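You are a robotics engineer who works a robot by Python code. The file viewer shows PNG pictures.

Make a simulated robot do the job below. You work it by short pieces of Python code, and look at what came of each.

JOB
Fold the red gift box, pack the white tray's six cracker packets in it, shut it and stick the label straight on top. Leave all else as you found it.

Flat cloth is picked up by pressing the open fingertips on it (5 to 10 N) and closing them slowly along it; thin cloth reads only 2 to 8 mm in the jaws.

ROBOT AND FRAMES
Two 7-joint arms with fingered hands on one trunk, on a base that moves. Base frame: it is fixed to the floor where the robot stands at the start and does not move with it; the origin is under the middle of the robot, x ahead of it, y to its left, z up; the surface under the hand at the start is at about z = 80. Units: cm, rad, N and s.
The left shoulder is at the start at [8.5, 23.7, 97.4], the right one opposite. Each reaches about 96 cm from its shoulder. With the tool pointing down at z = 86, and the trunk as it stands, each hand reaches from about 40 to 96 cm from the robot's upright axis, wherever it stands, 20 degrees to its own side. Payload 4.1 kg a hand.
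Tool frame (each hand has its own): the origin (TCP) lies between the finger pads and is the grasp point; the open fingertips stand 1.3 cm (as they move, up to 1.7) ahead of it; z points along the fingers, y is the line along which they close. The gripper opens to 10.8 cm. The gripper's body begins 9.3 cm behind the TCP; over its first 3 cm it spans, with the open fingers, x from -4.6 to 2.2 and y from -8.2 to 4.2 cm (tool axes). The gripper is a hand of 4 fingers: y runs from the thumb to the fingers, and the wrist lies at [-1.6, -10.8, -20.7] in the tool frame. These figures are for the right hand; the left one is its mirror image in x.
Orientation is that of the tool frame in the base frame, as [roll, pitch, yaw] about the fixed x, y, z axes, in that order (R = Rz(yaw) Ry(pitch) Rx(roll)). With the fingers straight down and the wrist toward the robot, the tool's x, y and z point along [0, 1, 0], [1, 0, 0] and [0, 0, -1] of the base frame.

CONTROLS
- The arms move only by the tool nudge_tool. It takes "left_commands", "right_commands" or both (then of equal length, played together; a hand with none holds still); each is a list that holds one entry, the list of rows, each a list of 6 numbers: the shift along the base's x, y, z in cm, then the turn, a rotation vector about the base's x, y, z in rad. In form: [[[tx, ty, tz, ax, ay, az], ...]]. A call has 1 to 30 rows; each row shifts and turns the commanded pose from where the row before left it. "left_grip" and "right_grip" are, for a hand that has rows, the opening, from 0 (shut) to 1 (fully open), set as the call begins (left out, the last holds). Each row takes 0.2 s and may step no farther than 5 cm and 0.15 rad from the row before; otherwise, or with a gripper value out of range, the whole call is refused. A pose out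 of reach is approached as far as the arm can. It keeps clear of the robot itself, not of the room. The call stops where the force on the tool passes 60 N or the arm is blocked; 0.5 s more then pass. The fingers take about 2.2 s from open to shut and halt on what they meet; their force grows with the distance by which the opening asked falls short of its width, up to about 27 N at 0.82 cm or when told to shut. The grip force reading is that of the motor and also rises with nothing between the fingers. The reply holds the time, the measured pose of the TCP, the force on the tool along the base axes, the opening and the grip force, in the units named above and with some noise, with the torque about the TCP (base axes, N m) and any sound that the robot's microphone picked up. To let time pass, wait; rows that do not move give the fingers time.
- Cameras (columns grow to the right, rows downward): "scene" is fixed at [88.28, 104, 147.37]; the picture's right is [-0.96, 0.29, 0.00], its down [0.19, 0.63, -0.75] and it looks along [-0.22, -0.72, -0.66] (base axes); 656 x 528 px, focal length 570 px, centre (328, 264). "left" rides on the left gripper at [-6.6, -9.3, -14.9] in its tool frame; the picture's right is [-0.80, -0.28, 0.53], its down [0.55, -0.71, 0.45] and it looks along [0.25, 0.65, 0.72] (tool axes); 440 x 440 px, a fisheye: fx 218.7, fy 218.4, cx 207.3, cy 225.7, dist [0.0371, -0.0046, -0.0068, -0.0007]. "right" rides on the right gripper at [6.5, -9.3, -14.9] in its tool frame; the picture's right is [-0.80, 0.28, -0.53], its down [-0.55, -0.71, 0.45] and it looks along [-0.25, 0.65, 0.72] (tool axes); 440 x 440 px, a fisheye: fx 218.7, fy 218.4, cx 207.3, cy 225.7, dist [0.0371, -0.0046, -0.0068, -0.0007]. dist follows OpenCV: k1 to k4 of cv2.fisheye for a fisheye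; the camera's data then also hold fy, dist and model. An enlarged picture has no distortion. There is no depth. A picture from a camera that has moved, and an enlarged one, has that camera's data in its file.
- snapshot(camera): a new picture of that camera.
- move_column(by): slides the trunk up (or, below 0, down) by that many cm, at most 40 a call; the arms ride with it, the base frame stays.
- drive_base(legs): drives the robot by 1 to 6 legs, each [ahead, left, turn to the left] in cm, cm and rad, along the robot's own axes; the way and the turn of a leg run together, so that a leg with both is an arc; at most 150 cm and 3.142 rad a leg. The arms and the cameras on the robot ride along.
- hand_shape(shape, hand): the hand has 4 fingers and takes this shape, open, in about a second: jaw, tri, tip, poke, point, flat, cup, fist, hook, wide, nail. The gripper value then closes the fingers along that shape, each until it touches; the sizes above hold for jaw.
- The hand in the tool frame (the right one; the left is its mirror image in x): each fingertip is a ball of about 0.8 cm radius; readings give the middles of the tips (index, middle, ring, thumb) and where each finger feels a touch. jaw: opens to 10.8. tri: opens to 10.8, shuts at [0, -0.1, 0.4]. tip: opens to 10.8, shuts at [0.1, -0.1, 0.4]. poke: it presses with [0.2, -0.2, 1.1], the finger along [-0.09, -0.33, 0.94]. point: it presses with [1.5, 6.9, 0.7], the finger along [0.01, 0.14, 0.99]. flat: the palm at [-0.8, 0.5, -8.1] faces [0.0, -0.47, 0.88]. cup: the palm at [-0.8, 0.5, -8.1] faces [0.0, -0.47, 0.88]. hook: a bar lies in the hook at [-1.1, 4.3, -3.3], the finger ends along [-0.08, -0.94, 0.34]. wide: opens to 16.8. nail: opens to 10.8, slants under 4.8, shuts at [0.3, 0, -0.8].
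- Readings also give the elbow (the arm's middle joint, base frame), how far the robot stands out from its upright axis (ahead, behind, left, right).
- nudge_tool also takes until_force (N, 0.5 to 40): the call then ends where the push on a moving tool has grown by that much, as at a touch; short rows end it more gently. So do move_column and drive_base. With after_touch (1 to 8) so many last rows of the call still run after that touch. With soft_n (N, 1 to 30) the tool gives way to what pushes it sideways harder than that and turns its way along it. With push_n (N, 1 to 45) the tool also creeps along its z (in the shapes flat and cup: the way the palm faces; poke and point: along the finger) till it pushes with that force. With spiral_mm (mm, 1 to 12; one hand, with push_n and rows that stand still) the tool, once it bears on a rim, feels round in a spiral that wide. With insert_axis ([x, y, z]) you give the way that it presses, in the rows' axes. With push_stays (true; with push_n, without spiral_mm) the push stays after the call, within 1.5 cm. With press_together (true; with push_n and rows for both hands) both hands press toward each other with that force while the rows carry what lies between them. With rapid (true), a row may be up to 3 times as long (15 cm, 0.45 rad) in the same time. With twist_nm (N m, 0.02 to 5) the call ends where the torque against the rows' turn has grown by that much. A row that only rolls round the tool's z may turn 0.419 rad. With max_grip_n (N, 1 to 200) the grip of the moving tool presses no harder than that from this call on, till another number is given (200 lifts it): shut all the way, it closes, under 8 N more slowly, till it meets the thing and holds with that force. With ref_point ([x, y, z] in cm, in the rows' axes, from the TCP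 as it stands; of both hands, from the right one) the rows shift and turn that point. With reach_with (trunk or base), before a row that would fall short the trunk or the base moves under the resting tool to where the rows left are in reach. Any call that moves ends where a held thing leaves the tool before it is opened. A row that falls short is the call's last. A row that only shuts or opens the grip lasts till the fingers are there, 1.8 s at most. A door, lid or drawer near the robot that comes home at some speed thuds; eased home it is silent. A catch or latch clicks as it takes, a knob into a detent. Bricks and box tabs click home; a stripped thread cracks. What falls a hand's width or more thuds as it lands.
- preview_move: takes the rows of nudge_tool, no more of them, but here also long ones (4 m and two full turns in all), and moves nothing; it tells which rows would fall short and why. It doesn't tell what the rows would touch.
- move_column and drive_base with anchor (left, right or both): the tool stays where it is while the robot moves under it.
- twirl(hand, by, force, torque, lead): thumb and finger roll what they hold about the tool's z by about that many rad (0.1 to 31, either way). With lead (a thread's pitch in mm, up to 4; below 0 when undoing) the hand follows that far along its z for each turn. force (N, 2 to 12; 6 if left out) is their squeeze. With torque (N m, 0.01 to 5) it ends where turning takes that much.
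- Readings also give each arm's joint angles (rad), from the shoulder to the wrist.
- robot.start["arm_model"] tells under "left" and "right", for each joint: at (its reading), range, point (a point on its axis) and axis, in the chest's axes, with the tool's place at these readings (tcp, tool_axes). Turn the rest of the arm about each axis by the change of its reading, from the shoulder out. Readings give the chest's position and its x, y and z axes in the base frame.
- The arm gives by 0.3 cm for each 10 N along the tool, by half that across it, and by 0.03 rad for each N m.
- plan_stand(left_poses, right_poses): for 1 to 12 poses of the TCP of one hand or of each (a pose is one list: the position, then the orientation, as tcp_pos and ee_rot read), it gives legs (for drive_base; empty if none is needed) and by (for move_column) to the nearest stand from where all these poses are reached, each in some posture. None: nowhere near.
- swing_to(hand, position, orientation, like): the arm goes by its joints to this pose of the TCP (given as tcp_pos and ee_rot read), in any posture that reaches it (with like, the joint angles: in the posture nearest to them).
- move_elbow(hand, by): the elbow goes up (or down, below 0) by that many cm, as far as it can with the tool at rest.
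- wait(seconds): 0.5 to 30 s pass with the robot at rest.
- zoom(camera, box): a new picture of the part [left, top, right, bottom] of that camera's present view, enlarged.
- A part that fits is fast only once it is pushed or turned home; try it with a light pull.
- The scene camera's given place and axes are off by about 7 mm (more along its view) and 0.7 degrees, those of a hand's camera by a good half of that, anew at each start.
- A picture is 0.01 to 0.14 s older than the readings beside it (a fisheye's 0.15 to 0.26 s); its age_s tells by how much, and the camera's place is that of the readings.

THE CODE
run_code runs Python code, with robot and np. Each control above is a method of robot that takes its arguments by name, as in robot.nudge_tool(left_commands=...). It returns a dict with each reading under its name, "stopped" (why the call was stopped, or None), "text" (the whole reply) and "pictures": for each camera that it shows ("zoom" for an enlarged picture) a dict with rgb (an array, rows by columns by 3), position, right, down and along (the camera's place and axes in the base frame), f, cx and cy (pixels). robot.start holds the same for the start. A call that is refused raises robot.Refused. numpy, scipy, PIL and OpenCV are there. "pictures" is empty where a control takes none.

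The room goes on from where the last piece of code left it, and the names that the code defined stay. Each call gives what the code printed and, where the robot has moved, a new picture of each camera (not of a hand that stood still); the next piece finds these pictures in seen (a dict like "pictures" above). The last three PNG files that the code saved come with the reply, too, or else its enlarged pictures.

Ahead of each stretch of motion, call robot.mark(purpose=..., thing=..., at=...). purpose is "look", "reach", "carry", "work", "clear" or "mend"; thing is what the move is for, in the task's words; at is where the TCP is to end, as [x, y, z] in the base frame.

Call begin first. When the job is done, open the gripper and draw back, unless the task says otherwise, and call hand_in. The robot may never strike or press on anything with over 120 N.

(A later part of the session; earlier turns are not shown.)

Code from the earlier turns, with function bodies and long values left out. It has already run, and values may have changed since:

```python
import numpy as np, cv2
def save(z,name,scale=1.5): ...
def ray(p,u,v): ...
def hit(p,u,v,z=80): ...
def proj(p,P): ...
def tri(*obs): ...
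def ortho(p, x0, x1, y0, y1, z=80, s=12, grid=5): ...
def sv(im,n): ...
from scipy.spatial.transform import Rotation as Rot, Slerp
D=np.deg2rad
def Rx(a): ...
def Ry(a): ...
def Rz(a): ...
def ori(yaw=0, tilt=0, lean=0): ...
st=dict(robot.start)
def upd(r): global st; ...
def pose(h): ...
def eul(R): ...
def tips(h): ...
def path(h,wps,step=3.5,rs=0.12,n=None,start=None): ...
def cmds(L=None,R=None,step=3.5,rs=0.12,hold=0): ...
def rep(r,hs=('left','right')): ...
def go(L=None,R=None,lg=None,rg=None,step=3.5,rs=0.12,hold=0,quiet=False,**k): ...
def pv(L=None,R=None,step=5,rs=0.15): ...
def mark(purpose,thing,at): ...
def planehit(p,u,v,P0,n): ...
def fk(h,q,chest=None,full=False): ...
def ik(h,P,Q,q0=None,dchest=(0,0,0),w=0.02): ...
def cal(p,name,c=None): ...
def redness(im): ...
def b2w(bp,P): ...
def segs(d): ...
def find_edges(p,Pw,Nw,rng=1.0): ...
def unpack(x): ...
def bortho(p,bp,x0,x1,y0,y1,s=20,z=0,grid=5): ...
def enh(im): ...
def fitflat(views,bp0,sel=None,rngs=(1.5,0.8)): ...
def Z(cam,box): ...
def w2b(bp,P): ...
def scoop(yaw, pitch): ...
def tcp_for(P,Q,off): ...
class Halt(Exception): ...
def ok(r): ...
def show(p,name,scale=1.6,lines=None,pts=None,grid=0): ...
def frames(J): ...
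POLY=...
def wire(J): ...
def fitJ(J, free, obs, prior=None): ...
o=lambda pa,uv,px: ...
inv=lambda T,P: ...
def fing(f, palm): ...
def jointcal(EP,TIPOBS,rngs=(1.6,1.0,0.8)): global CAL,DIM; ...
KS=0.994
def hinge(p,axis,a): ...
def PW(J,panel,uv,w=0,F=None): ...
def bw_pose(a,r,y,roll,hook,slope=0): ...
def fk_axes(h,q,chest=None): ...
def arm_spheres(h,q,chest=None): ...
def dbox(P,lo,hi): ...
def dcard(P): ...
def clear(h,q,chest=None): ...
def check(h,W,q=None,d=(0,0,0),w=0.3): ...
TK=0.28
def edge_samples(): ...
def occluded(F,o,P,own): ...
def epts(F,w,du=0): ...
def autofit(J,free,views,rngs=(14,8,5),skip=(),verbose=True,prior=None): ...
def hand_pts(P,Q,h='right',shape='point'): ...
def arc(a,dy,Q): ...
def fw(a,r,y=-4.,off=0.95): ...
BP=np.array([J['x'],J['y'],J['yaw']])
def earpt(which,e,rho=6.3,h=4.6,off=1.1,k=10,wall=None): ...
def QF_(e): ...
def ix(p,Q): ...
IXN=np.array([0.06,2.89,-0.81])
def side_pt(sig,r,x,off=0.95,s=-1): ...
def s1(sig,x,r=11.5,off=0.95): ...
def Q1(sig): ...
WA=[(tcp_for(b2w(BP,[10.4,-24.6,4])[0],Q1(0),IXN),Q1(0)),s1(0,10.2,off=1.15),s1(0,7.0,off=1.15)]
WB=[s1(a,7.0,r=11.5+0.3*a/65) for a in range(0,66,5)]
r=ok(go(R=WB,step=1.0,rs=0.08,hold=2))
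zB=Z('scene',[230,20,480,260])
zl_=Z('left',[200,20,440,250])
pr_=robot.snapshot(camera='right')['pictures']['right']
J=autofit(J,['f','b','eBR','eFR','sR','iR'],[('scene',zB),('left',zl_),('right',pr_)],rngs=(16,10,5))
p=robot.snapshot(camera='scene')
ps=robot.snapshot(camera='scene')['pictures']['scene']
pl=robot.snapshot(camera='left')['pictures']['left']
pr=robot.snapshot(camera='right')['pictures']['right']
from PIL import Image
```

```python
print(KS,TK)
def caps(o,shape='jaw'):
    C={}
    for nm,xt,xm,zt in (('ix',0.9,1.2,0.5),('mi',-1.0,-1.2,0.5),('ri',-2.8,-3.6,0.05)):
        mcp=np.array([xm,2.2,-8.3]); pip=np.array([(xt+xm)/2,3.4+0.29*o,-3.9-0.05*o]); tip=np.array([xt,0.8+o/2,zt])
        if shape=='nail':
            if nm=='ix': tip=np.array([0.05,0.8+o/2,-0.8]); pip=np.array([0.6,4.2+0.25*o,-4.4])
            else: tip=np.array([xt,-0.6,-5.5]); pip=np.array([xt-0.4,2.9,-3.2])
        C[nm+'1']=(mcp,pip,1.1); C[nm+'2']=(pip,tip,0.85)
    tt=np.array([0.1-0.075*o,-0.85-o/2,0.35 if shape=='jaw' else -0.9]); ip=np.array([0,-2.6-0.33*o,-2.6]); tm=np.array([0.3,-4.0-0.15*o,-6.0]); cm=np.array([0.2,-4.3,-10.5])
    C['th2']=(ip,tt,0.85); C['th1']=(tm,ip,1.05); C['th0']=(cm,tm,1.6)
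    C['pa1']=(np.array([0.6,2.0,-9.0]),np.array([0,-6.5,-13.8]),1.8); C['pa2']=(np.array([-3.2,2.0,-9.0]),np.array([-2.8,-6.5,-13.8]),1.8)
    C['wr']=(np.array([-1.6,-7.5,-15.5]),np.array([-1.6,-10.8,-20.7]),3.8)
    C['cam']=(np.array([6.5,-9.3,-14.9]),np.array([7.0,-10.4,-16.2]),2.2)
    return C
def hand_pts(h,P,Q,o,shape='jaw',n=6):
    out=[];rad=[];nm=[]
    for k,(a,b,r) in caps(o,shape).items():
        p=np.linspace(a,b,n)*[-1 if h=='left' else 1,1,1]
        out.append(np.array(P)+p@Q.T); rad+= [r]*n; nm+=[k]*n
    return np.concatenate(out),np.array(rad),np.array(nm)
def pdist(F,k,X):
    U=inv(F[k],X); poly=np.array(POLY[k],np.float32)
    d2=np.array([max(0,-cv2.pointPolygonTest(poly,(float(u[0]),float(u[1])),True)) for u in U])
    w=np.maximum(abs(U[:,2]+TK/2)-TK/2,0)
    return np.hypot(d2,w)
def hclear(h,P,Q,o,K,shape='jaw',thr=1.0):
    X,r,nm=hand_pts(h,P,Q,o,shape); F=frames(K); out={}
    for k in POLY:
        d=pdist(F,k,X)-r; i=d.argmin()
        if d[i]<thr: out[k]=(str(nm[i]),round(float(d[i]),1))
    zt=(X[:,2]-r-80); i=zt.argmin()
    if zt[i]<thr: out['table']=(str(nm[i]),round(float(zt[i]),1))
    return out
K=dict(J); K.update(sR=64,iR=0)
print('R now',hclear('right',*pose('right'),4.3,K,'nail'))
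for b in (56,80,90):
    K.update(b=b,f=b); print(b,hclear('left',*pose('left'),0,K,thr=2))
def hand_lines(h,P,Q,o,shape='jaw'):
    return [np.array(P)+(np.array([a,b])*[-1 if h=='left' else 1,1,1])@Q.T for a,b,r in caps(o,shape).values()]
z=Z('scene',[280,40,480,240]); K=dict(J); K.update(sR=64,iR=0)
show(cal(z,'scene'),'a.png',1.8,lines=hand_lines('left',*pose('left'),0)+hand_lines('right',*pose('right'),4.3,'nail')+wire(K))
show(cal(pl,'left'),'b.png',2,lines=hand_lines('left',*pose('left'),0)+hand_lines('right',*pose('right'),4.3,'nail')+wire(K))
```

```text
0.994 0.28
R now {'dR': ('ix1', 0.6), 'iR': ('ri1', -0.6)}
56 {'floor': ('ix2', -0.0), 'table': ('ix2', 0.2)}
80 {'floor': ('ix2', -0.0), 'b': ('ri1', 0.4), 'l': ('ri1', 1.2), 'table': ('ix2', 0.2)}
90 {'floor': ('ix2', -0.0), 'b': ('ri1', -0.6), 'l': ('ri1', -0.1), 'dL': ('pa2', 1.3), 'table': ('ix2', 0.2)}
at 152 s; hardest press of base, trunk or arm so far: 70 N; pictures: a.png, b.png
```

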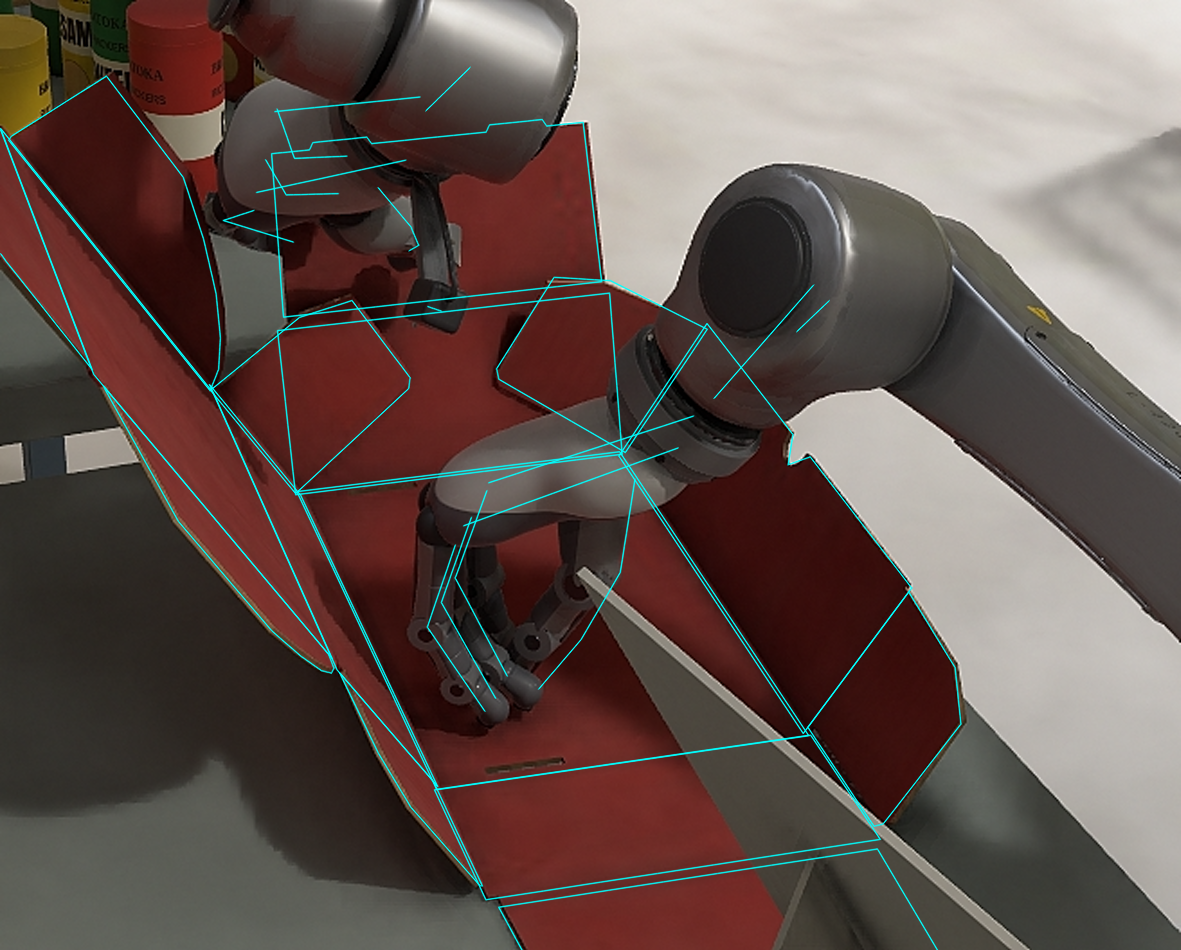

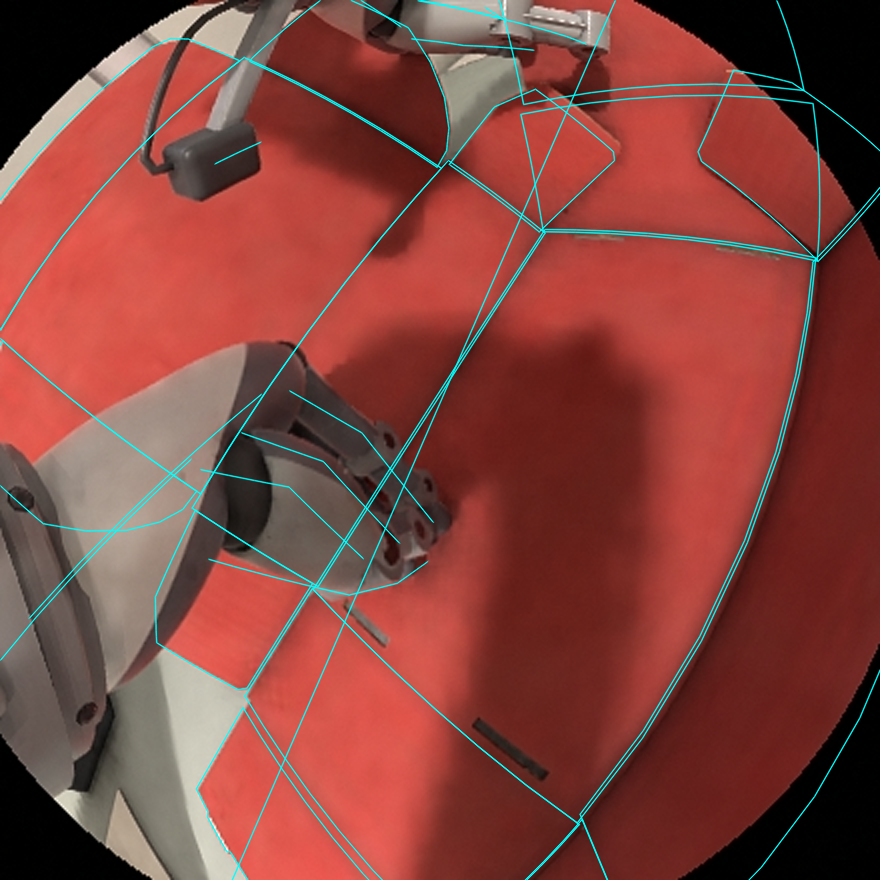

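```python
def caps(o,shape='jaw'):
    C={}
    for nm,xt,xm,zt in (('ix',0.9,1.2,0.55),('mi',-1.0,-1.2,0.55),('ri',-2.8,-3.7,0.1)):
        mcp=np.array([xm,3.1,-8.9]); pip=np.array([(xt+xm)/2,3.7+0.27*o,-3.9-0.05*o]); tip=np.array([xt,0.8+o/2,zt]); dip=np.array([xt,2.3+0.4*o,zt-1.7])
        if shape=='nail':
            if nm=='ix': tip=np.array([0.05,0.8+o/2,-0.8]); dip=np.array([0.3,2.7+0.42*o,-2.2]); pip=np.array([0.6,4.4+0.25*o,-4.6])
            else: tip=np.array([xt,-0.6,-5.5]); dip=np.array([xt-0.2,0.6,-3.4]); pip=np.array([xt-0.4,3.0,-3.4])
        C[nm+'1']=(mcp,pip,1.0); C[nm+'2']=(pip,dip,0.85); C[nm+'3']=(dip,tip,0.8)
    tt=np.array([0.1-0.075*o,-0.85-o/2,0.45 if shape=='jaw' else -0.9]); ip=np.array([0,-1.8-0.42*o,-2.5]); tm=np.array([0.3,-3.2-0.22*o,-6.0]); cm=np.array([0.2,-4.0,-10.5])
    C['th2']=(ip,tt,0.82); C['th1']=(tm,ip,0.95); C['th0']=(cm,tm,1.5)
    C['pa1']=(np.array([0.6,2.6,-9.6]),np.array([0,-6.5,-13.8]),1.8); C['pa2']=(np.array([-3.2,2.6,-9.6]),np.array([-2.8,-6.5,-13.8]),1.8)
    C['wr']=(np.array([-1.6,-7.5,-15.5]),np.array([-1.6,-10.8,-20.7]),3.8)
    C['cam']=(np.array([6.5,-9.3,-14.9]),np.array([7.0,-10.4,-16.2]),2.2)
    return C
def thoff(o,h='right'): return np.array([(0.1-0.075*o)*(1 if h=='right' else -1),-0.85-o/2,0.5])
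def s2(s,z,tilt,o,x=-1.5,side=-1):
    h='right' if side<0 else 'left'
    Q=Rz(BP[2])@ori(90*side,tilt); return (tcp_for(b2w(BP,[x,side*(13.17-s),z-0.05])[0],Q,thoff(o,h)),Q)
K=dict(J); K.update(iR=0)
for sr in (31,38):
    K['sR']=sr
    for sig,x in ((sr,7),(26,7),(26,10.4)):
        print(sr,sig,x,hclear('right',*s1(sig,x),4.3,K,'nail',thr=2.5))
for nm,P in (('exit',s1(26,10.4)),('s2',s2(-17,7.4,-56,4.5))):
    print(nm,P[0],w2b(BP,P[0]),Rot.from_matrix(P[1]).as_euler('xyz'))
print(np.degrees(Rot.from_matrix(s2(-17,7.4,-56,4.5)[1]@s1(26,10.4)[1].T).as_rotvec()))
W=[s1(50,7),s1(26,7),s1(26,10.4),s2(-19,12,-50,4.5,x=3),s2(-17,7.4,-56,4.5),s2(-9,8.5,-56,4.5),s2(-1,12.3,-55,5.5),s2(3,11.75,-55,5.5),s2(5,9,-29,5),s2(4.4,5.5,-12,3.8),s2(1.7,3.5,-5,1.1)]
check('right',W)
```

```text
31 31 7 {'dR': ('pa1', 2.3), 'sR': ('th2', 1.8), 'iR': ('ix3', -0.2)}
31 26 7 {'sR': ('th2', 1.3), 'iR': ('mi1', -1.0)}
31 26 10.4 {'dR': ('pa1', 0.7), 'sR': ('th2', 1.3), 'iR': ('th2', 0.1)}
38 38 7 {'dR': ('pa1', 1.3), 'eBR': ('th0', 2.4), 'sR': ('th2', 1.9), 'iR': ('ix3', -0.2)}
38 26 7 {'sR': ('th2', 1.2), 'iR': ('ri1', -1.0)}
38 26 10.4 {'dR': ('pa1', 0.7), 'sR': ('th2', 1.2), 'iR': ('th2', -0.8)}
exit [ 54.57 -21.1   84.41] [[  7.66 -22.7    4.11]] [-2.83  0.41  1.1 ]
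s2 [ 45.17 -30.24  85.36] [[ -1.26 -32.32   5.06]] [-2.16  0.   -0.05]
[ 47.06  -0.99 -70.28]
[ 51.31 -18.31  88.08] err 0.0 [ 1.93  0.46 -2.22  1.45 -1.43  1.47 -1.59] elb [ 40. -24. 130.] wr [ 52.  -4. 106.] {'tubes': 27.1, 'table': 12.9, 'card': 38.9}
[ 51.17 -20.93  84.41] err 0.0 [ 1.86  0.67 -2.18  1.58 -1.5   1.22 -1.58] elb [ 40. -33. 129.] wr [ 51. -12. 106.] {'tubes': 21.6, 'table': 9.8, 'card': 44.9}
[ 54.57 -21.1   84.41] err 0.0 [ 1.83  0.65 -2.17  1.45 -1.47  1.22 -1.68] elb [ 40. -33. 128.] wr [ 55. -12. 106.] {'tubes': 21.5, 'table': 9.8, 'card': 45.1}
[ 49.55 -32.7   90.2 ] err 0.0 [ 1.72  1.43 -2.16  1.73 -1.01  0.88 -1.25] elb [ 23. -56. 128.] wr [ 47. -42. 112.] {'tubes': 2.8, 'table': 12.4, 'card': 76.1}
[ 45.17 -30.24  85.36] err 0.0 [ 1.59  1.46 -2.16  1.85 -1.01  0.69 -1.28] elb [ 22. -58. 126.] wr [ 43. -41. 106.] {'tubes': 3.0, 'table': 6.6, 'card': 74.1}
[ 45.58 -22.25  86.46] err 0.0 [ 1.68  1.3  -2.18  1.92 -1.07  0.62 -1.02] elb [ 27. -54. 127.] wr [ 43. -33. 107.] {'tubes': 8.7, 'table': 7.7, 'card': 66.4}
[ 46.04 -14.59  89.89] err 0.0 [ 1.81  1.14 -2.18  1.95 -1.09  0.62 -0.78] elb [ 31. -49. 130.] wr [ 44. -25. 111.] {'tubes': 17.0, 'table': 11.3, 'card': 59.3}
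[ 46.25 -10.6   89.34] err 0.0 [ 1.83  1.03 -2.18  1.94 -1.1   0.57 -0.68] elb [ 34. -45. 130.] wr [ 44. -21. 110.] {'tubes': 19.9, 'table': 10.8, 'card': 55.3}
[46.28 -9.3  88.06] err 0.0 [ 2.04  0.67 -2.29  1.83 -1.12  0.84 -0.39] elb [ 37. -31. 136.] wr [ 45. -10. 111.] {'tubes': 27.4, 'table': 12.8, 'card': 47.6}
[46.18 -9.51 85.67] err 0.0 [ 2.07  0.44 -2.33  1.71 -1.08  1.04 -0.31] elb [ 38. -22. 134.] wr [ 45.  -3. 108.] {'tubes': 29.7, 'table': 11.7, 'card': 40.9}
[ 45.91 -10.85  84.13] err 0.0 [ 2.05  0.35 -2.37  1.67 -1.08  1.1  -0.29] elb [ 39. -20. 133.] wr [ 45.  -2. 106.] {'tubes': 29.4, 'table': 10.5, 'card': 39.1}
at 152 s; hardest press of base, trunk or arm so far: 70 N; pictures: none, as the robot has not moved
```

```python
p,R=pose('right'); K=dict(J); K.update(sR=64,iR=0)
print(inv(frames(K)['iR'],p+np.array([[0.06,2.96,-1.45],[-1.65,3.4,-2.51]])@R.T))
def interp(W,start,n=3):
    out=[]; a=start
    for b in W:
        S=Slerp([0,1],Rot.from_matrix([a[1],b[1]]))
        for t in np.linspace(0,1,n+1)[1:]: out.append((a[0]*(1-t)+b[0]*t,S(t).as_matrix()))
        a=b
    return out
ex=s1(34,9.4)
up=(ex[0]+[0,-3.5,5.0],ex[1])
so=s2(-17.5,12.5,-46,4.5,x=0)
WA=[s1(55,7),s1(46,7),s1(38,7),ex,up,so]
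K.update(sR=32)
for P,Q in interp(WA[2:],s1(38,7)): print(P.round(1),hclear('right',P,Q,4.3,K,'nail',thr=1.5))
q=check('right',WA+[s2(-16,7.4,-52,4.5),s2(-12,7.4,-54,4.5)])
pl_,Rl=pose('left')
Lnew=tcp_for(b2w(BP,[0.3,7.0,0.75])[0],Rl,np.array([-0.95,0.69,0.53])); print(pl_,Lnew)
for b in (56,90):
    K.update(b=b,f=b); print(b,hclear('left',Lnew,Rl,0,K,thr=3))
```

```text
[[  7.34 -25.35  -0.38]
 [  7.53 -27.37  -0.06]]
[ 51.2 -19.8  86.4] {'dR': ('pa1', 1.3), 'iR': ('ix3', -0.7)}
[ 51.2 -19.8  86.4] {'dR': ('pa1', 1.3), 'iR': ('ix3', -0.7)}
[ 51.2 -19.8  86.4] {'dR': ('pa1', 1.3), 'iR': ('ix3', -0.7)}
[ 52.  -20.   86.2] {'dR': ('pa1', 0.9), 'iR': ('ix3', -0.8)}
[ 52.8 -20.2  86. ] {'dR': ('pa1', 0.5), 'iR': ('ix3', -0.2)}
[ 53.6 -20.4  85.8] {'dR': ('pa1', 0.2), 'iR': ('ix3', 0.6)}
[ 53.6 -21.5  87.4] {'dR': ('pa1', 1.2), 'iR': ('ix3', 0.7)}
[ 53.6 -22.7  89.1] {'iR': ('ix3', 1.1)}
[ 53.6 -23.9  90.8] {}
[ 51.3 -26.3  90.8] {}
[ 48.9 -28.7  90.8] {}
[ 46.6 -31.2  90.9] {}
[ 51.34 -17.58  88.68] err 0.0 [ 1.94  0.41 -2.22  1.42 -1.42  1.52 -1.6 ] elb [ 40. -23. 130.] wr [ 52.  -2. 106.] {'tubes': 28.3, 'table': 13.3, 'card': 37.6}
[ 51.28 -18.85  87.55] err 0.0 [ 1.92  0.5  -2.21  1.48 -1.44  1.43 -1.58] elb [ 40. -26. 130.] wr [ 52.  -5. 107.] {'tubes': 26.1, 'table': 12.5, 'card': 39.9}
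[ 51.23 -19.82  86.38] err 0.0 [ 1.9   0.57 -2.2   1.53 -1.46  1.34 -1.58] elb [ 40. -29. 130.] wr [ 51.  -8. 107.] {'tubes': 24.2, 'table': 11.6, 'card': 42.0}
[ 53.61 -20.36  85.75] err 0.0 [ 1.87  0.59 -2.19  1.46 -1.46  1.31 -1.65] elb [ 40. -30. 129.] wr [ 54. -10. 107.] {'tubes': 23.2, 'table': 11.1, 'card': 43.1}
[ 53.61 -23.86  90.75] err 0.0 [ 1.95  0.71 -2.2   1.52 -1.46  1.33 -1.72] elb [ 38. -33. 133.] wr [ 54. -13. 112.] {'tubes': 20.9, 'table': 16.1, 'card': 47.1}
[ 46.62 -31.18  90.87] err 0.0 [ 1.85  1.43 -2.25  1.85 -1.12  0.87 -1.09] elb [ 22. -56. 131.] wr [ 45. -38. 113.] {'tubes': 5.1, 'table': 13.6, 'card': 74.3}
[ 45.21 -29.4   85.51] err 0.0 [ 1.68  1.41 -2.24  1.87 -1.08  0.69 -1.15] elb [ 23. -56. 127.] wr [ 43. -39. 107.] {'tubes': 4.2, 'table': 7.4, 'card': 72.8}
[ 45.42 -25.33  85.44] err 0.0 [ 1.68  1.34 -2.22  1.9  -1.08  0.63 -1.08] elb [ 26. -55. 127.] wr [ 43. -36. 106.] {'tubes': 7.4, 'table': 7.0, 'card': 69.0}
[51.67  9.65 81.58] [48.71 10.12 81.58]
56 {'floor': ('ix3', -0.0), 'sL': ('ri3', 2.6), 'table': ('ix3', 0.2)}
90 {'floor': ('ix3', -0.0), 'b': ('ri1', 2.2), 'l': ('ri1', 2.4), 'sL': ('ri3', 2.6), 'table': ('ix3', 0.2)}
at 152 s; hardest press of base, trunk or arm so far: 70 N; pictures: none, as the robot has not moved
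```

```python
so=s2(-17.0,13.0,-44,4.5,x=-0.5)
mark('clear','red gift box, right side wall',up[0])
ok(go(R=WA[:5],step=2.0))
mark('reach','red gift box, right side wall from outside',so[0])
pl_,Rl=pose('left')
ok(go(L=[pl_+[0,0,1.7],Lnew+[0,0,1.9],Lnew+[0,0,1.3]],R=[so],step=3.0,rs=0.13))
print(st['right_joint angles'],clear('right',np.array(st['right_joint angles'])))
r=upd(robot.hand_shape(shape='jaw',hand='right')); rep(r)
```

```text
t 154.1 stopped: None
  right p [53.54, -23.9, 90.71] rot [-2.882, 0.496, 1.076] F [0.6, 0.4, 0.2] T [0.0, -0.01, 0.02] open 4.29 ff 0.0
  | left_still pressing with: 30
  | right joints allow a turn about the tool's z of: [1.571, -1.047]
  | hardest press of base, trunk or arm so far: 70 N
  | stops so far: 1
t 157.6 stopped: None
  left p [48.61, 10.15, 81.74] rot [-3.131, -0.007, 0.967] F [-1.8, 0.1, 4.7] T [-0.05, -0.02, -0.02] open 0.0 ff 26.6
  right p [46.23, -30.75, 91.41] rot [-2.369, 0.001, -0.051] F [0.3, 0.6, -0.1] T [0.02, 0.02, -0.01] open 4.29 ff 0.1
  | left joints allow a turn about the tool's z of: [4.014, -0.873]
  | right joints allow a turn about the tool's z of: [4.363, -1.222]
  | hardest press of base, trunk or arm so far: 70 N
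  | stops so far: 1
[1.794, 1.456, -2.124, 1.892, -1.211, 0.955, -0.988] {'tubes': 6.2, 'table': 14.5, 'card': 73.7}
t 158.6 stopped: None
  left p [48.68, 9.92, 81.69] rot [-3.131, -0.007, 0.967] F [-0.6, -0.6, 4.8] T [-0.1, -0.01, -0.03] open 0.0 ff 27.5
  right p [46.27, -30.72, 91.43] rot [-2.369, 0.001, -0.049] F [0.1, 0.2, 0.5] T [0.01, 0.0, -0.03] open 10.22 ff 0.0
  | hardest press of base, trunk or arm so far: 70 N
  | stops so far: 1
at 159 s; hardest press of base, trunk or arm so far: 70 N; pictures: scene, right, left
```

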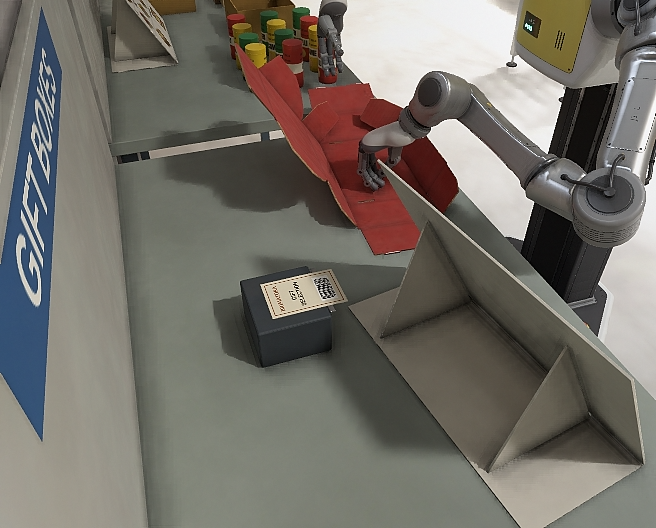

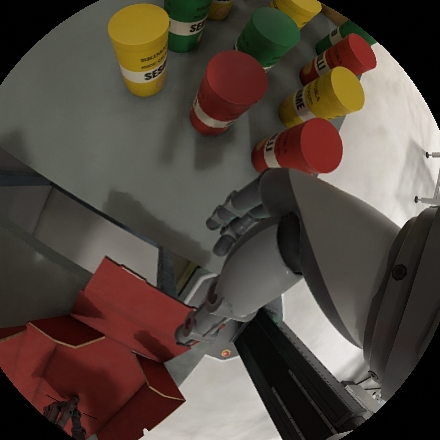

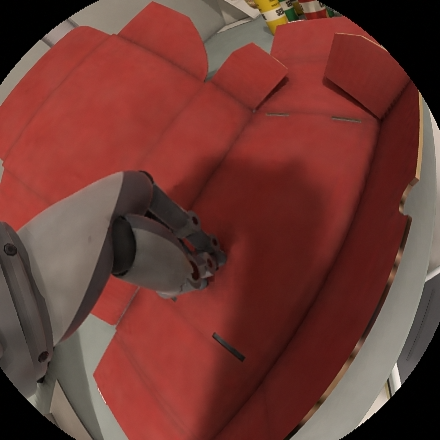

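```python
mark('work','red gift box, hold the floor down',pose('left')[0])
r=upd(robot.nudge_tool(left_commands=[[[0.]*6]*8],push_n=30,push_stays=True)); rep(r,['left'])
def views(box=[230,30,480,280]):
    return [('scene',Z('scene',box)),('left',robot.snapshot(camera='left')['pictures']['left']),('right',robot.snapshot(camera='right')['pictures']['right'])]
def overlay(K,V,sc=(1.6,2,2)):
    for (nm,p),n,s in zip(V,('a.png','b.png','c.png'),sc): show(cal(p,nm),n,s,lines=wire(K))
V=views()
K=dict(J); K.update(sR=30,iR=0,eFR=68,eBR=66)
K=autofit(K,['x','y','yaw','f','b','sR','iR','eFR','eBR','dR','l'],V)
overlay(K,V)
```

```text
t 160.7 stopped: None
  left p [48.79, 9.9, 81.73] rot [3.132, -0.004, 0.962] F [-2.6, -0.2, 29.1] T [-0.29, -0.1, -0.02] open 0.0 ff 27.8
  | left_mean force: [-1.52, 0.93, 26.12]
  | left_still pressing with: 30
  | right_mean force: [0.09, -0.01, -0.11]
  | left joints allow a turn about the tool's z of: [4.014, -1.047]
  | hardest press of base, trunk or arm so far: 70 N
  | stops so far: 1
x=47.91(0.0) y=2.16(0.0) yaw=-3.03(0.1) f=62.54(0.5) b=57.82(0.7) sR=27.20(1.6) iR=-2.34(3.2) eFR=68.03(3.1) eBR=64.21(3.0) dR=44.98(1.3) l=-2.38(0.9) n [92, 65, 53] med 0.46
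at 161 s; hardest press of base, trunk or arm so far: 70 N; pictures: scene, right, a.png, b.png, c.png
```

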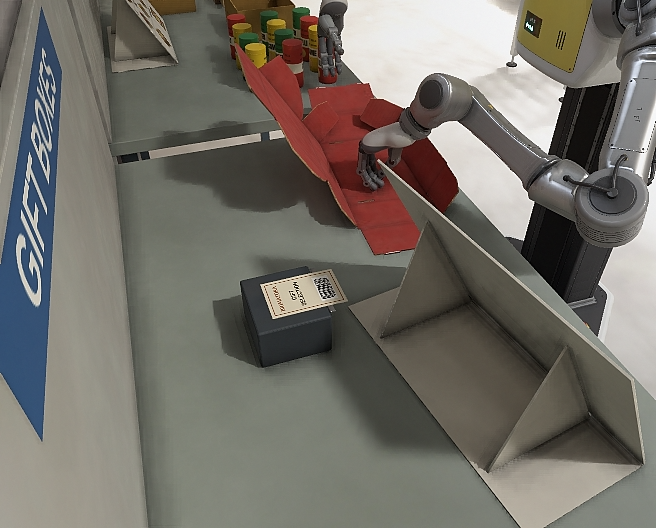

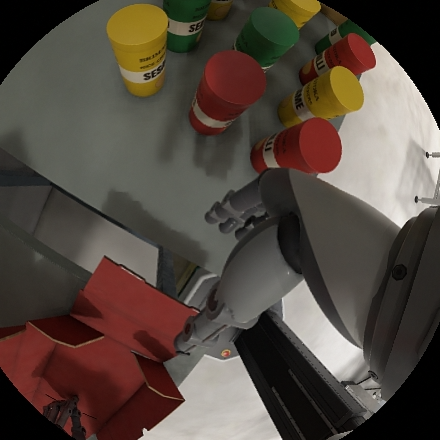

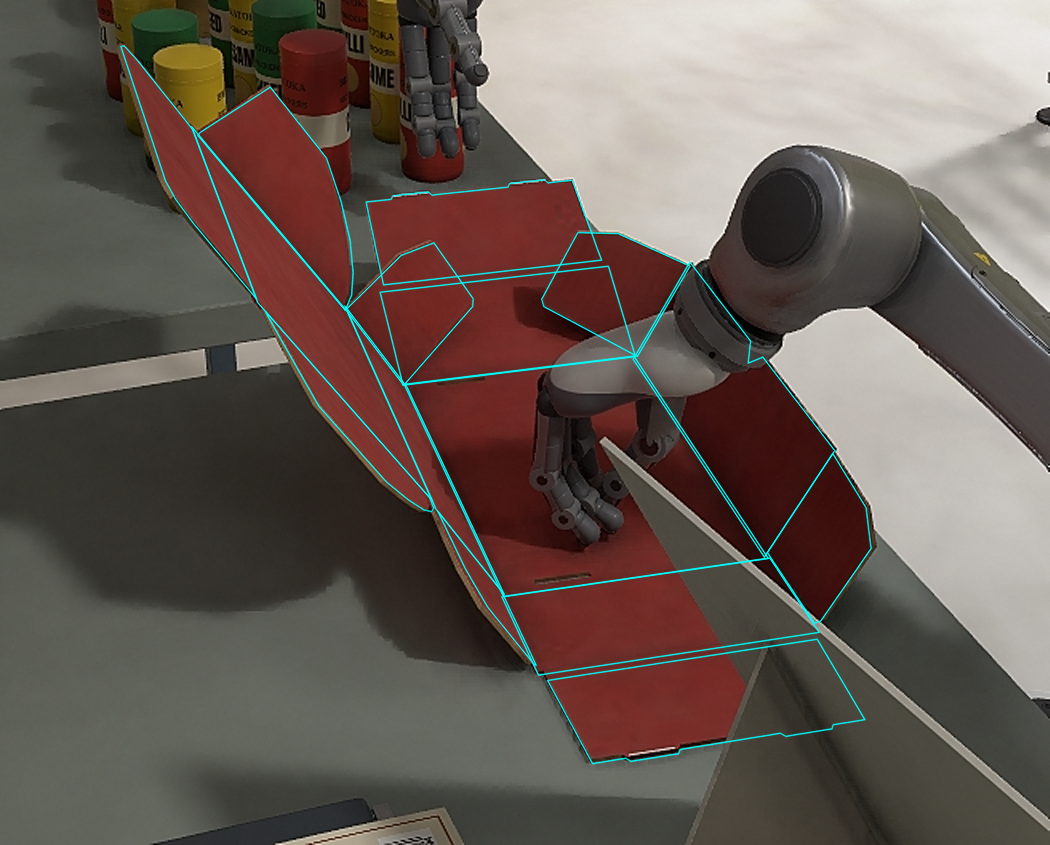

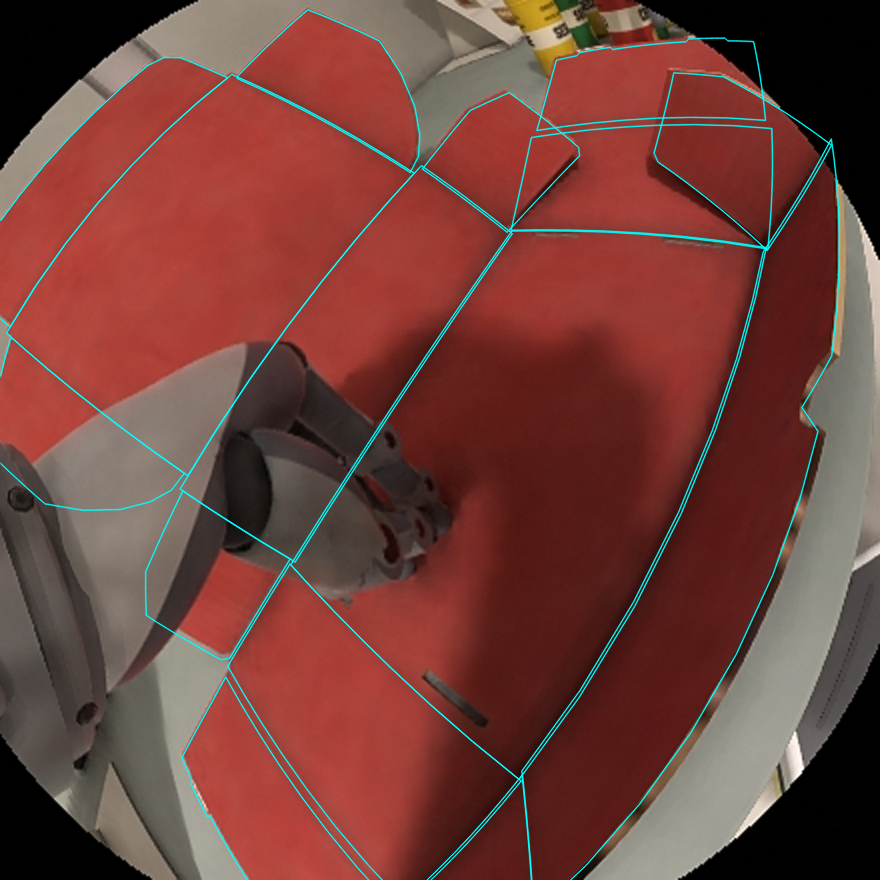

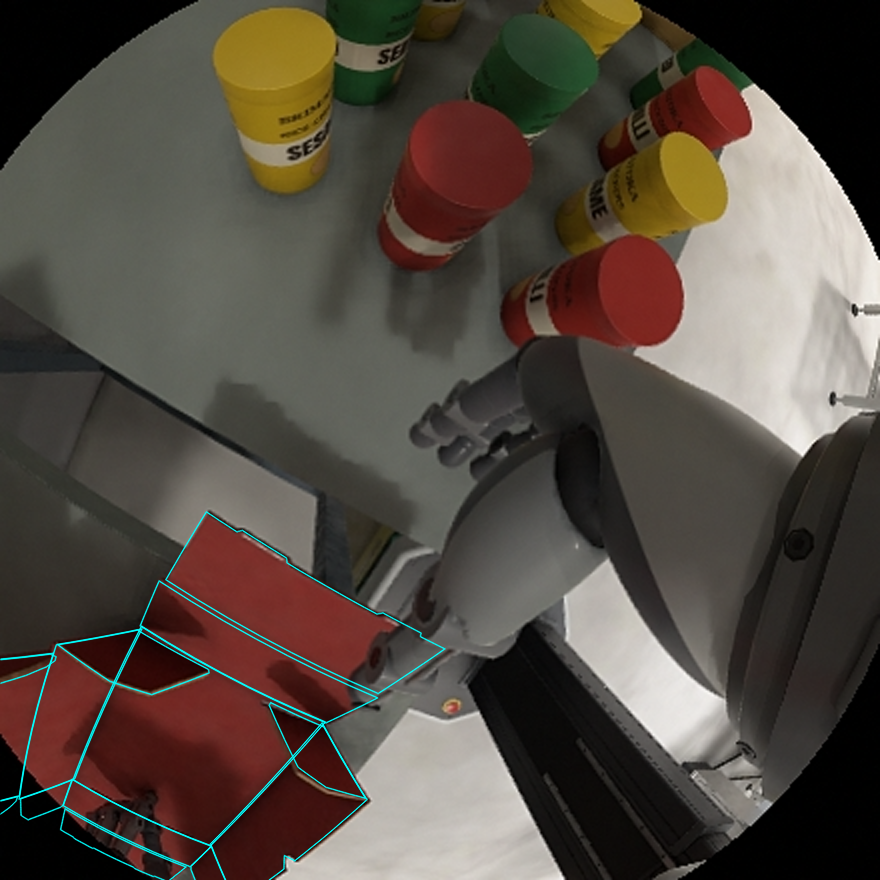

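```python
J=dict(K); J.update(sR=26.2,iR=0); BP=np.array([J['x'],J['y'],J['yaw']])
def minS(P,Q,o,i=0,h='right',S='R'):
    K=dict(J); K['i'+S]=i; X,r,nm=hand_pts(h,P,Q,o,n=10); best=None
    for s in np.arange(125,0,-1.):
        K['s'+S]=s; F=frames(K); d=np.minimum(pdist(F,'s'+S,X),pdist(F,'i'+S,X))-r
        if d.min()<0: return s,str(nm[d.argmin()])
    return None
TP=[(-16.4,5.3,-47,2.5),(-14.2,5.0,-51,2.5),(-11.5,6.3,-54,3),(-8.8,8.6,-55,4),(-5,11,-55,5),(-1,12.3,-55,5.5),(1.1,12.3,-55,5.5)]
for a in TP:
    P,Q=s2(*a); K=dict(J); print(a,minS(P,Q,a[3]),minS(P,Q,a[3],30),{k:v for k,v in hclear('right',P,Q,a[3],K,thr=2).items()})
check('right',[s2(*a) for a in TP])
```

```text
(-16.4, 5.3, -47, 2.5) None None {'iR': ('th2', 1.6), 'table': ('ix3', 1.7)}
(-14.2, 5.0, -51, 2.5) (np.float64(26.0), 'th2') (np.float64(10.0), 'th2') {'iR': ('th2', -0.0), 'table': ('ix3', 1.2)}
(-11.5, 6.3, -54, 3) (np.float64(37.0), 'th1') (np.float64(21.0), 'th1') {'iR': ('th2', -0.3), 'table': ('ix2', 1.9)}
(-8.8, 8.6, -55, 4) (np.float64(49.0), 'th1') (np.float64(38.0), 'th2') {'iR': ('ri3', 0.6)}
(-5, 11, -55, 5) (np.float64(70.0), 'th2') (np.float64(60.0), 'th2') {'sR': ('ix3', 1.8), 'iR': ('ix1', -0.9)}
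(-1, 12.3, -55, 5.5) (np.float64(89.0), 'th2') (np.float64(79.0), 'th2') {'eFR': ('mi3', 1.7), 'iR': ('ix1', 1.6)}
(1.1, 12.3, -55, 5.5) (np.float64(99.0), 'th2') (np.float64(88.0), 'th2') {'eFR': ('ri3', -0.2)}
[ 44.84 -29.09  84.36] err 0.0 [ 1.64  1.37 -2.14  1.89 -1.26  0.76 -0.96] elb [ 25. -56. 126.] wr [ 43. -37. 106.] {'tubes': 5.0, 'table': 6.9, 'card': 71.5}
[ 44.96 -26.8   83.93] err 0.0 [ 1.6   1.35 -2.12  1.89 -1.21  0.71 -0.98] elb [ 25. -56. 125.] wr [ 43. -36. 105.] {'tubes': 6.8, 'table': 5.9, 'card': 69.8}
[ 45.14 -24.18  84.94] err 0.0 [ 1.59  1.33 -2.09  1.91 -1.17  0.68 -0.97] elb [ 26. -55. 125.] wr [ 43. -34. 106.] {'tubes': 7.5, 'table': 6.5, 'card': 67.8}
[ 45.34 -21.75  86.8 ] err 0.0 [ 1.63  1.31 -2.07  1.93 -1.16  0.69 -0.92] elb [ 27. -55. 126.] wr [ 43. -32. 108.] {'tubes': 9.9, 'table': 8.2, 'card': 65.9}
[ 45.6  -18.24  88.79] err 0.0 [ 1.69  1.25 -2.06  1.95 -1.17  0.7  -0.82] elb [ 28. -53. 127.] wr [ 43. -29. 110.] {'tubes': 13.8, 'table': 10.2, 'card': 62.7}
[ 45.85 -14.39  89.89] err 0.0 [ 1.74  1.16 -2.05  1.95 -1.17  0.69 -0.71] elb [ 31. -50. 128.] wr [ 44. -25. 111.] {'tubes': 17.5, 'table': 11.3, 'card': 59.1}
[ 45.96 -12.3   89.89] err 0.0 [ 1.75  1.11 -2.05  1.95 -1.18  0.68 -0.65] elb [ 32. -48. 128.] wr [ 44. -23. 111.] {'tubes': 19.2, 'table': 11.3, 'card': 57.1}
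at 161 s; hardest press of base, trunk or arm so far: 70 N; pictures: none, as the robot has not moved
```

```python
a=s2(-16.5,5.3,-47,2.5)
mark('reach','red gift box, right side wall from outside',a[0])
ok(go(R=[s2(-17.2,8,-45,2.5),a],rg=0.23,step=0.9))
e=s2(0.2,12.3,-55,5.5)
mark('work','red gift box, fold the right side wall up',e[0])
ok(go(R=[s2(-14.2,5.1,-51,2.5),s2(-11.5,6.3,-54,2.5),s2(-8.8,8.6,-55,2.5)],step=1.5))
ok(go(R=[s2(-5,11,-55,5.5),s2(-2.4,12,-55,5.5),e],rg=0.51,step=1.5))
V=views(); K=dict(J); K.update(sR=88,iR=15,eFR=90,eBR=90)
overlay(K,V)
```

```text
t 163.3 stopped: None
  right p [44.8, -29.24, 84.34] rot [-2.323, 0.005, -0.054] F [0.3, 0.4, 0.1] T [-0.02, -0.02, 0.02] open 2.34 ff 0.1
  | left_still pressing with: 30
  | right joints allow a turn about the tool's z of: [5.061, -3.84]
  | hardest press of base, trunk or arm so far: 70 N
  | stops so far: 1
t 165.0 stopped: None
  right p [45.28, -21.33, 87.53] rot [-2.183, -0.001, -0.054] F [-0.1, -0.6, -0.1] T [0.0, 0.01, -0.01] open 2.34 ff 0.1
  | left_still pressing with: 30
  | right_touch: [-, -, -, [-0.12, -3.98, -1.52]]
  | right joints allow a turn about the tool's z of: [5.236, -4.014]
  | hardest press of base, trunk or arm so far: 70 N
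  | stops so far: 1
t 167.4 stopped: None
  right p [45.97, -13.1, 89.76] rot [-2.178, -0.002, -0.05] F [-1.3, -0.9, 0.0] T [0.05, -0.01, 0.0] open 5.41 ff 0.1
  | left_still pressing with: 30
  | right_touch: [-, -, -, [-0.01, -4.01, 1.35]]
  | right joints allow a turn about the tool's z of: [5.061, -4.014]
  | hardest press of base, trunk or arm so far: 70 N
  | stops so far: 1
at 167 s; hardest press of base, trunk or arm so far: 70 N; pictures: scene, right, a.png, b.png, c.png
```

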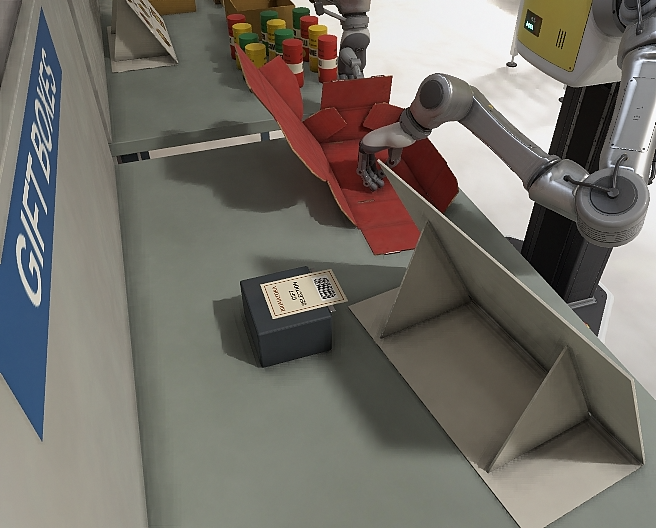

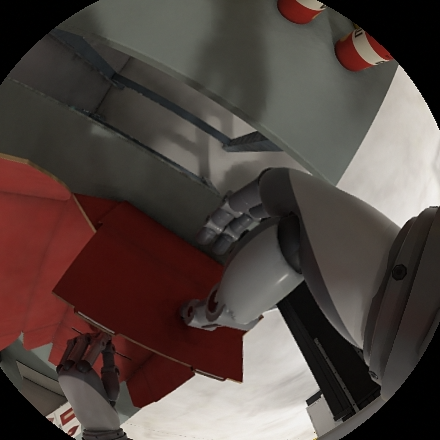

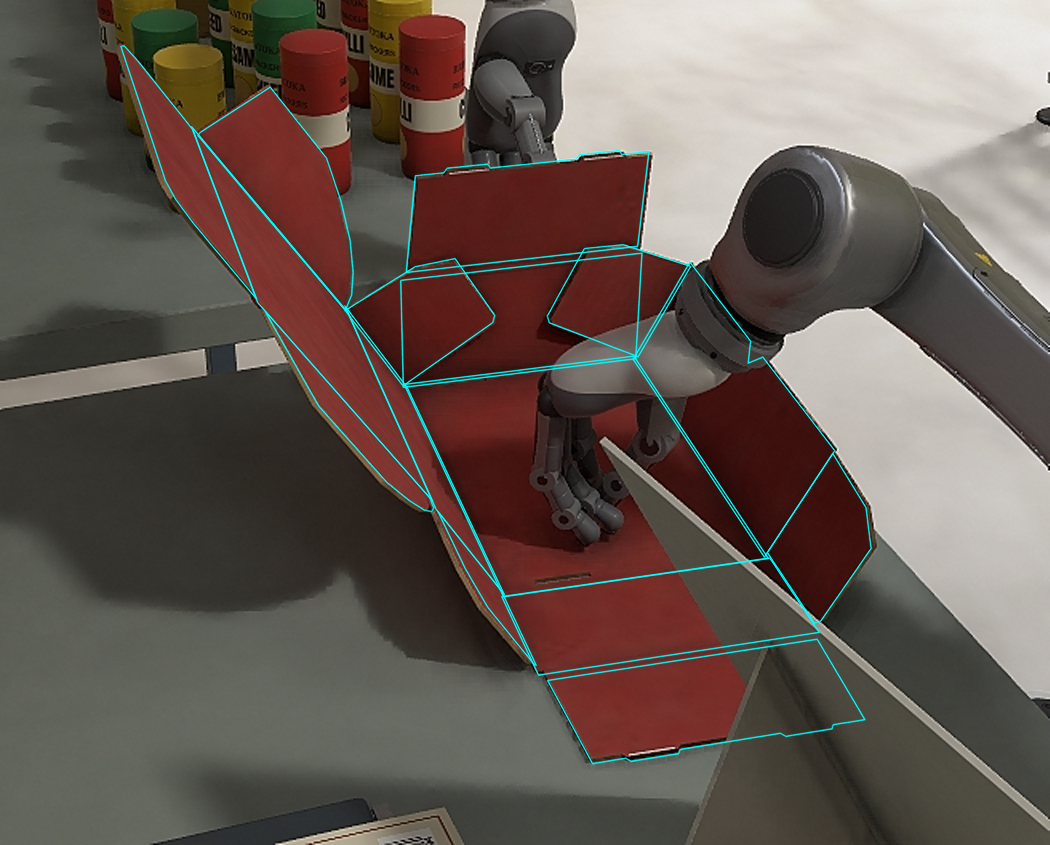

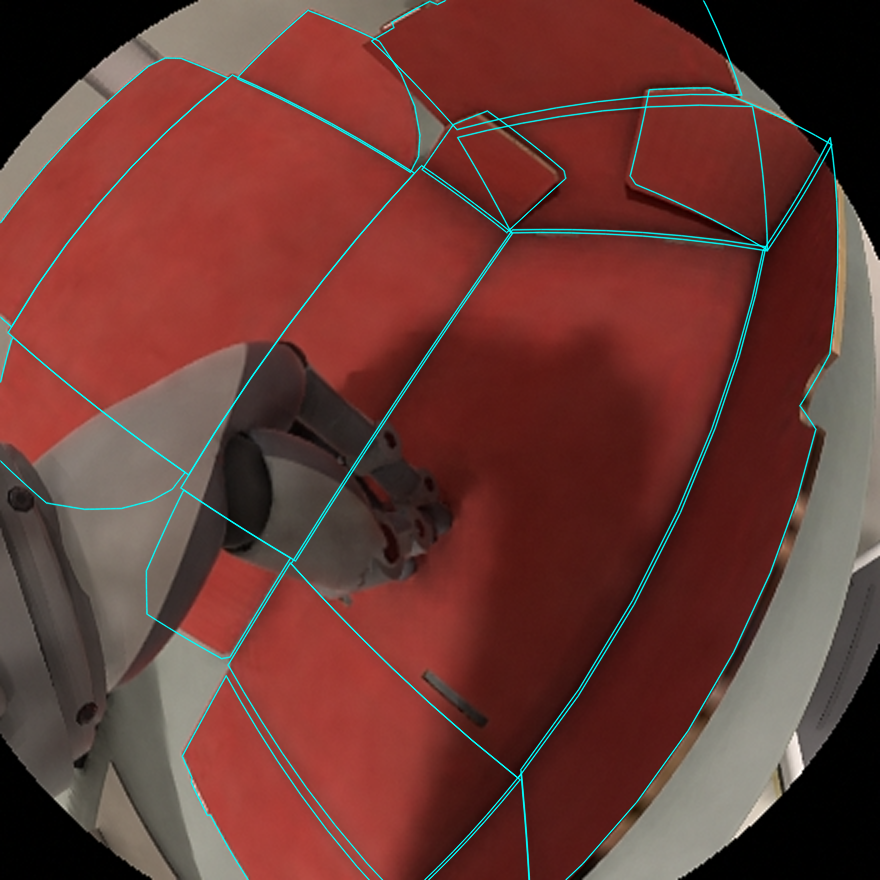

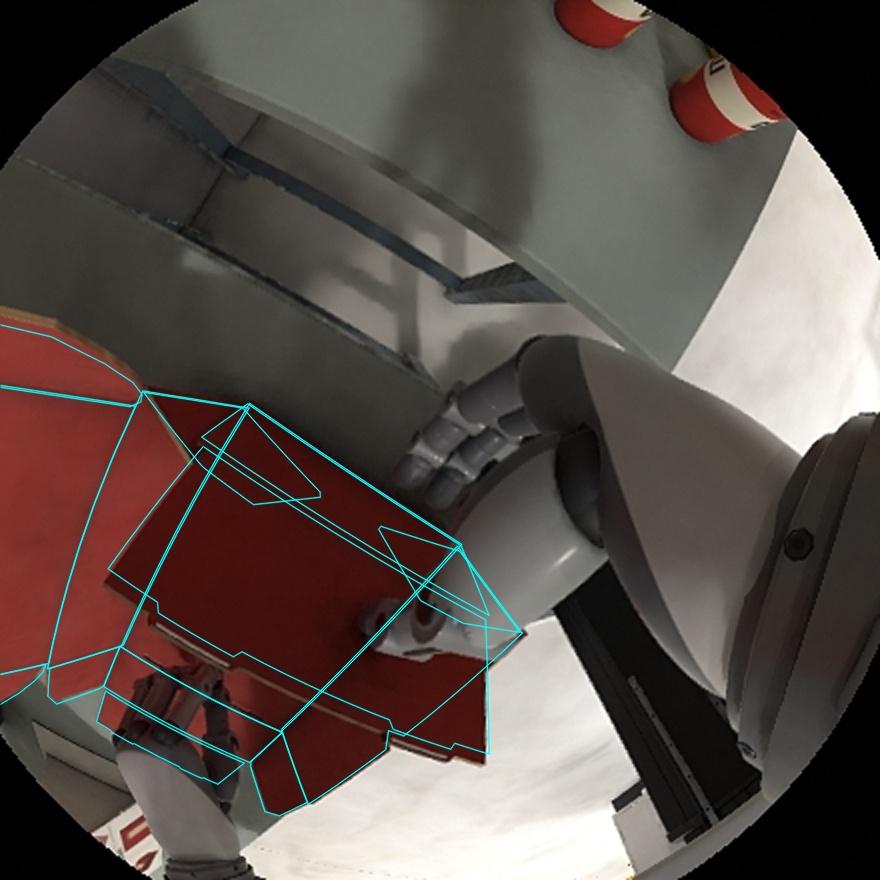

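```python
K=dict(J); K.update(sR=93,iR=7,eFR=93,eBR=93)
K=autofit(K,['f','b','sR','iR','eFR','eBR','dR','l'],V,rngs=(8,5,4))
z=Z('left',[190,0,440,150]); show(cal(z,'left'),'a.png',1.6); show(cal(z,'left'),'b.png',1.6,lines=wire(K))
z=Z('scene',[290,60,410,160]); show(cal(z,'scene'),'c.png',1.6)
print(st['right_fingertips'])
```

```text
f=62.14(0.3) b=57.35(0.6) sR=91.40(0.9) iR=12.78(2.1) eFR=93.48(3.0) eBR=94.46(2.1) dR=43.14(0.5) l=-1.78(0.8) n [80, 55, 62] med 0.39
[[0.78, 3.58, 0.53], [-0.98, 3.51, 0.42], [-2.83, 3.46, 0.05], [-0.29, -3.52, 0.27]]
at 167 s; hardest press of base, trunk or arm so far: 70 N; pictures: a.png, b.png, c.png
```

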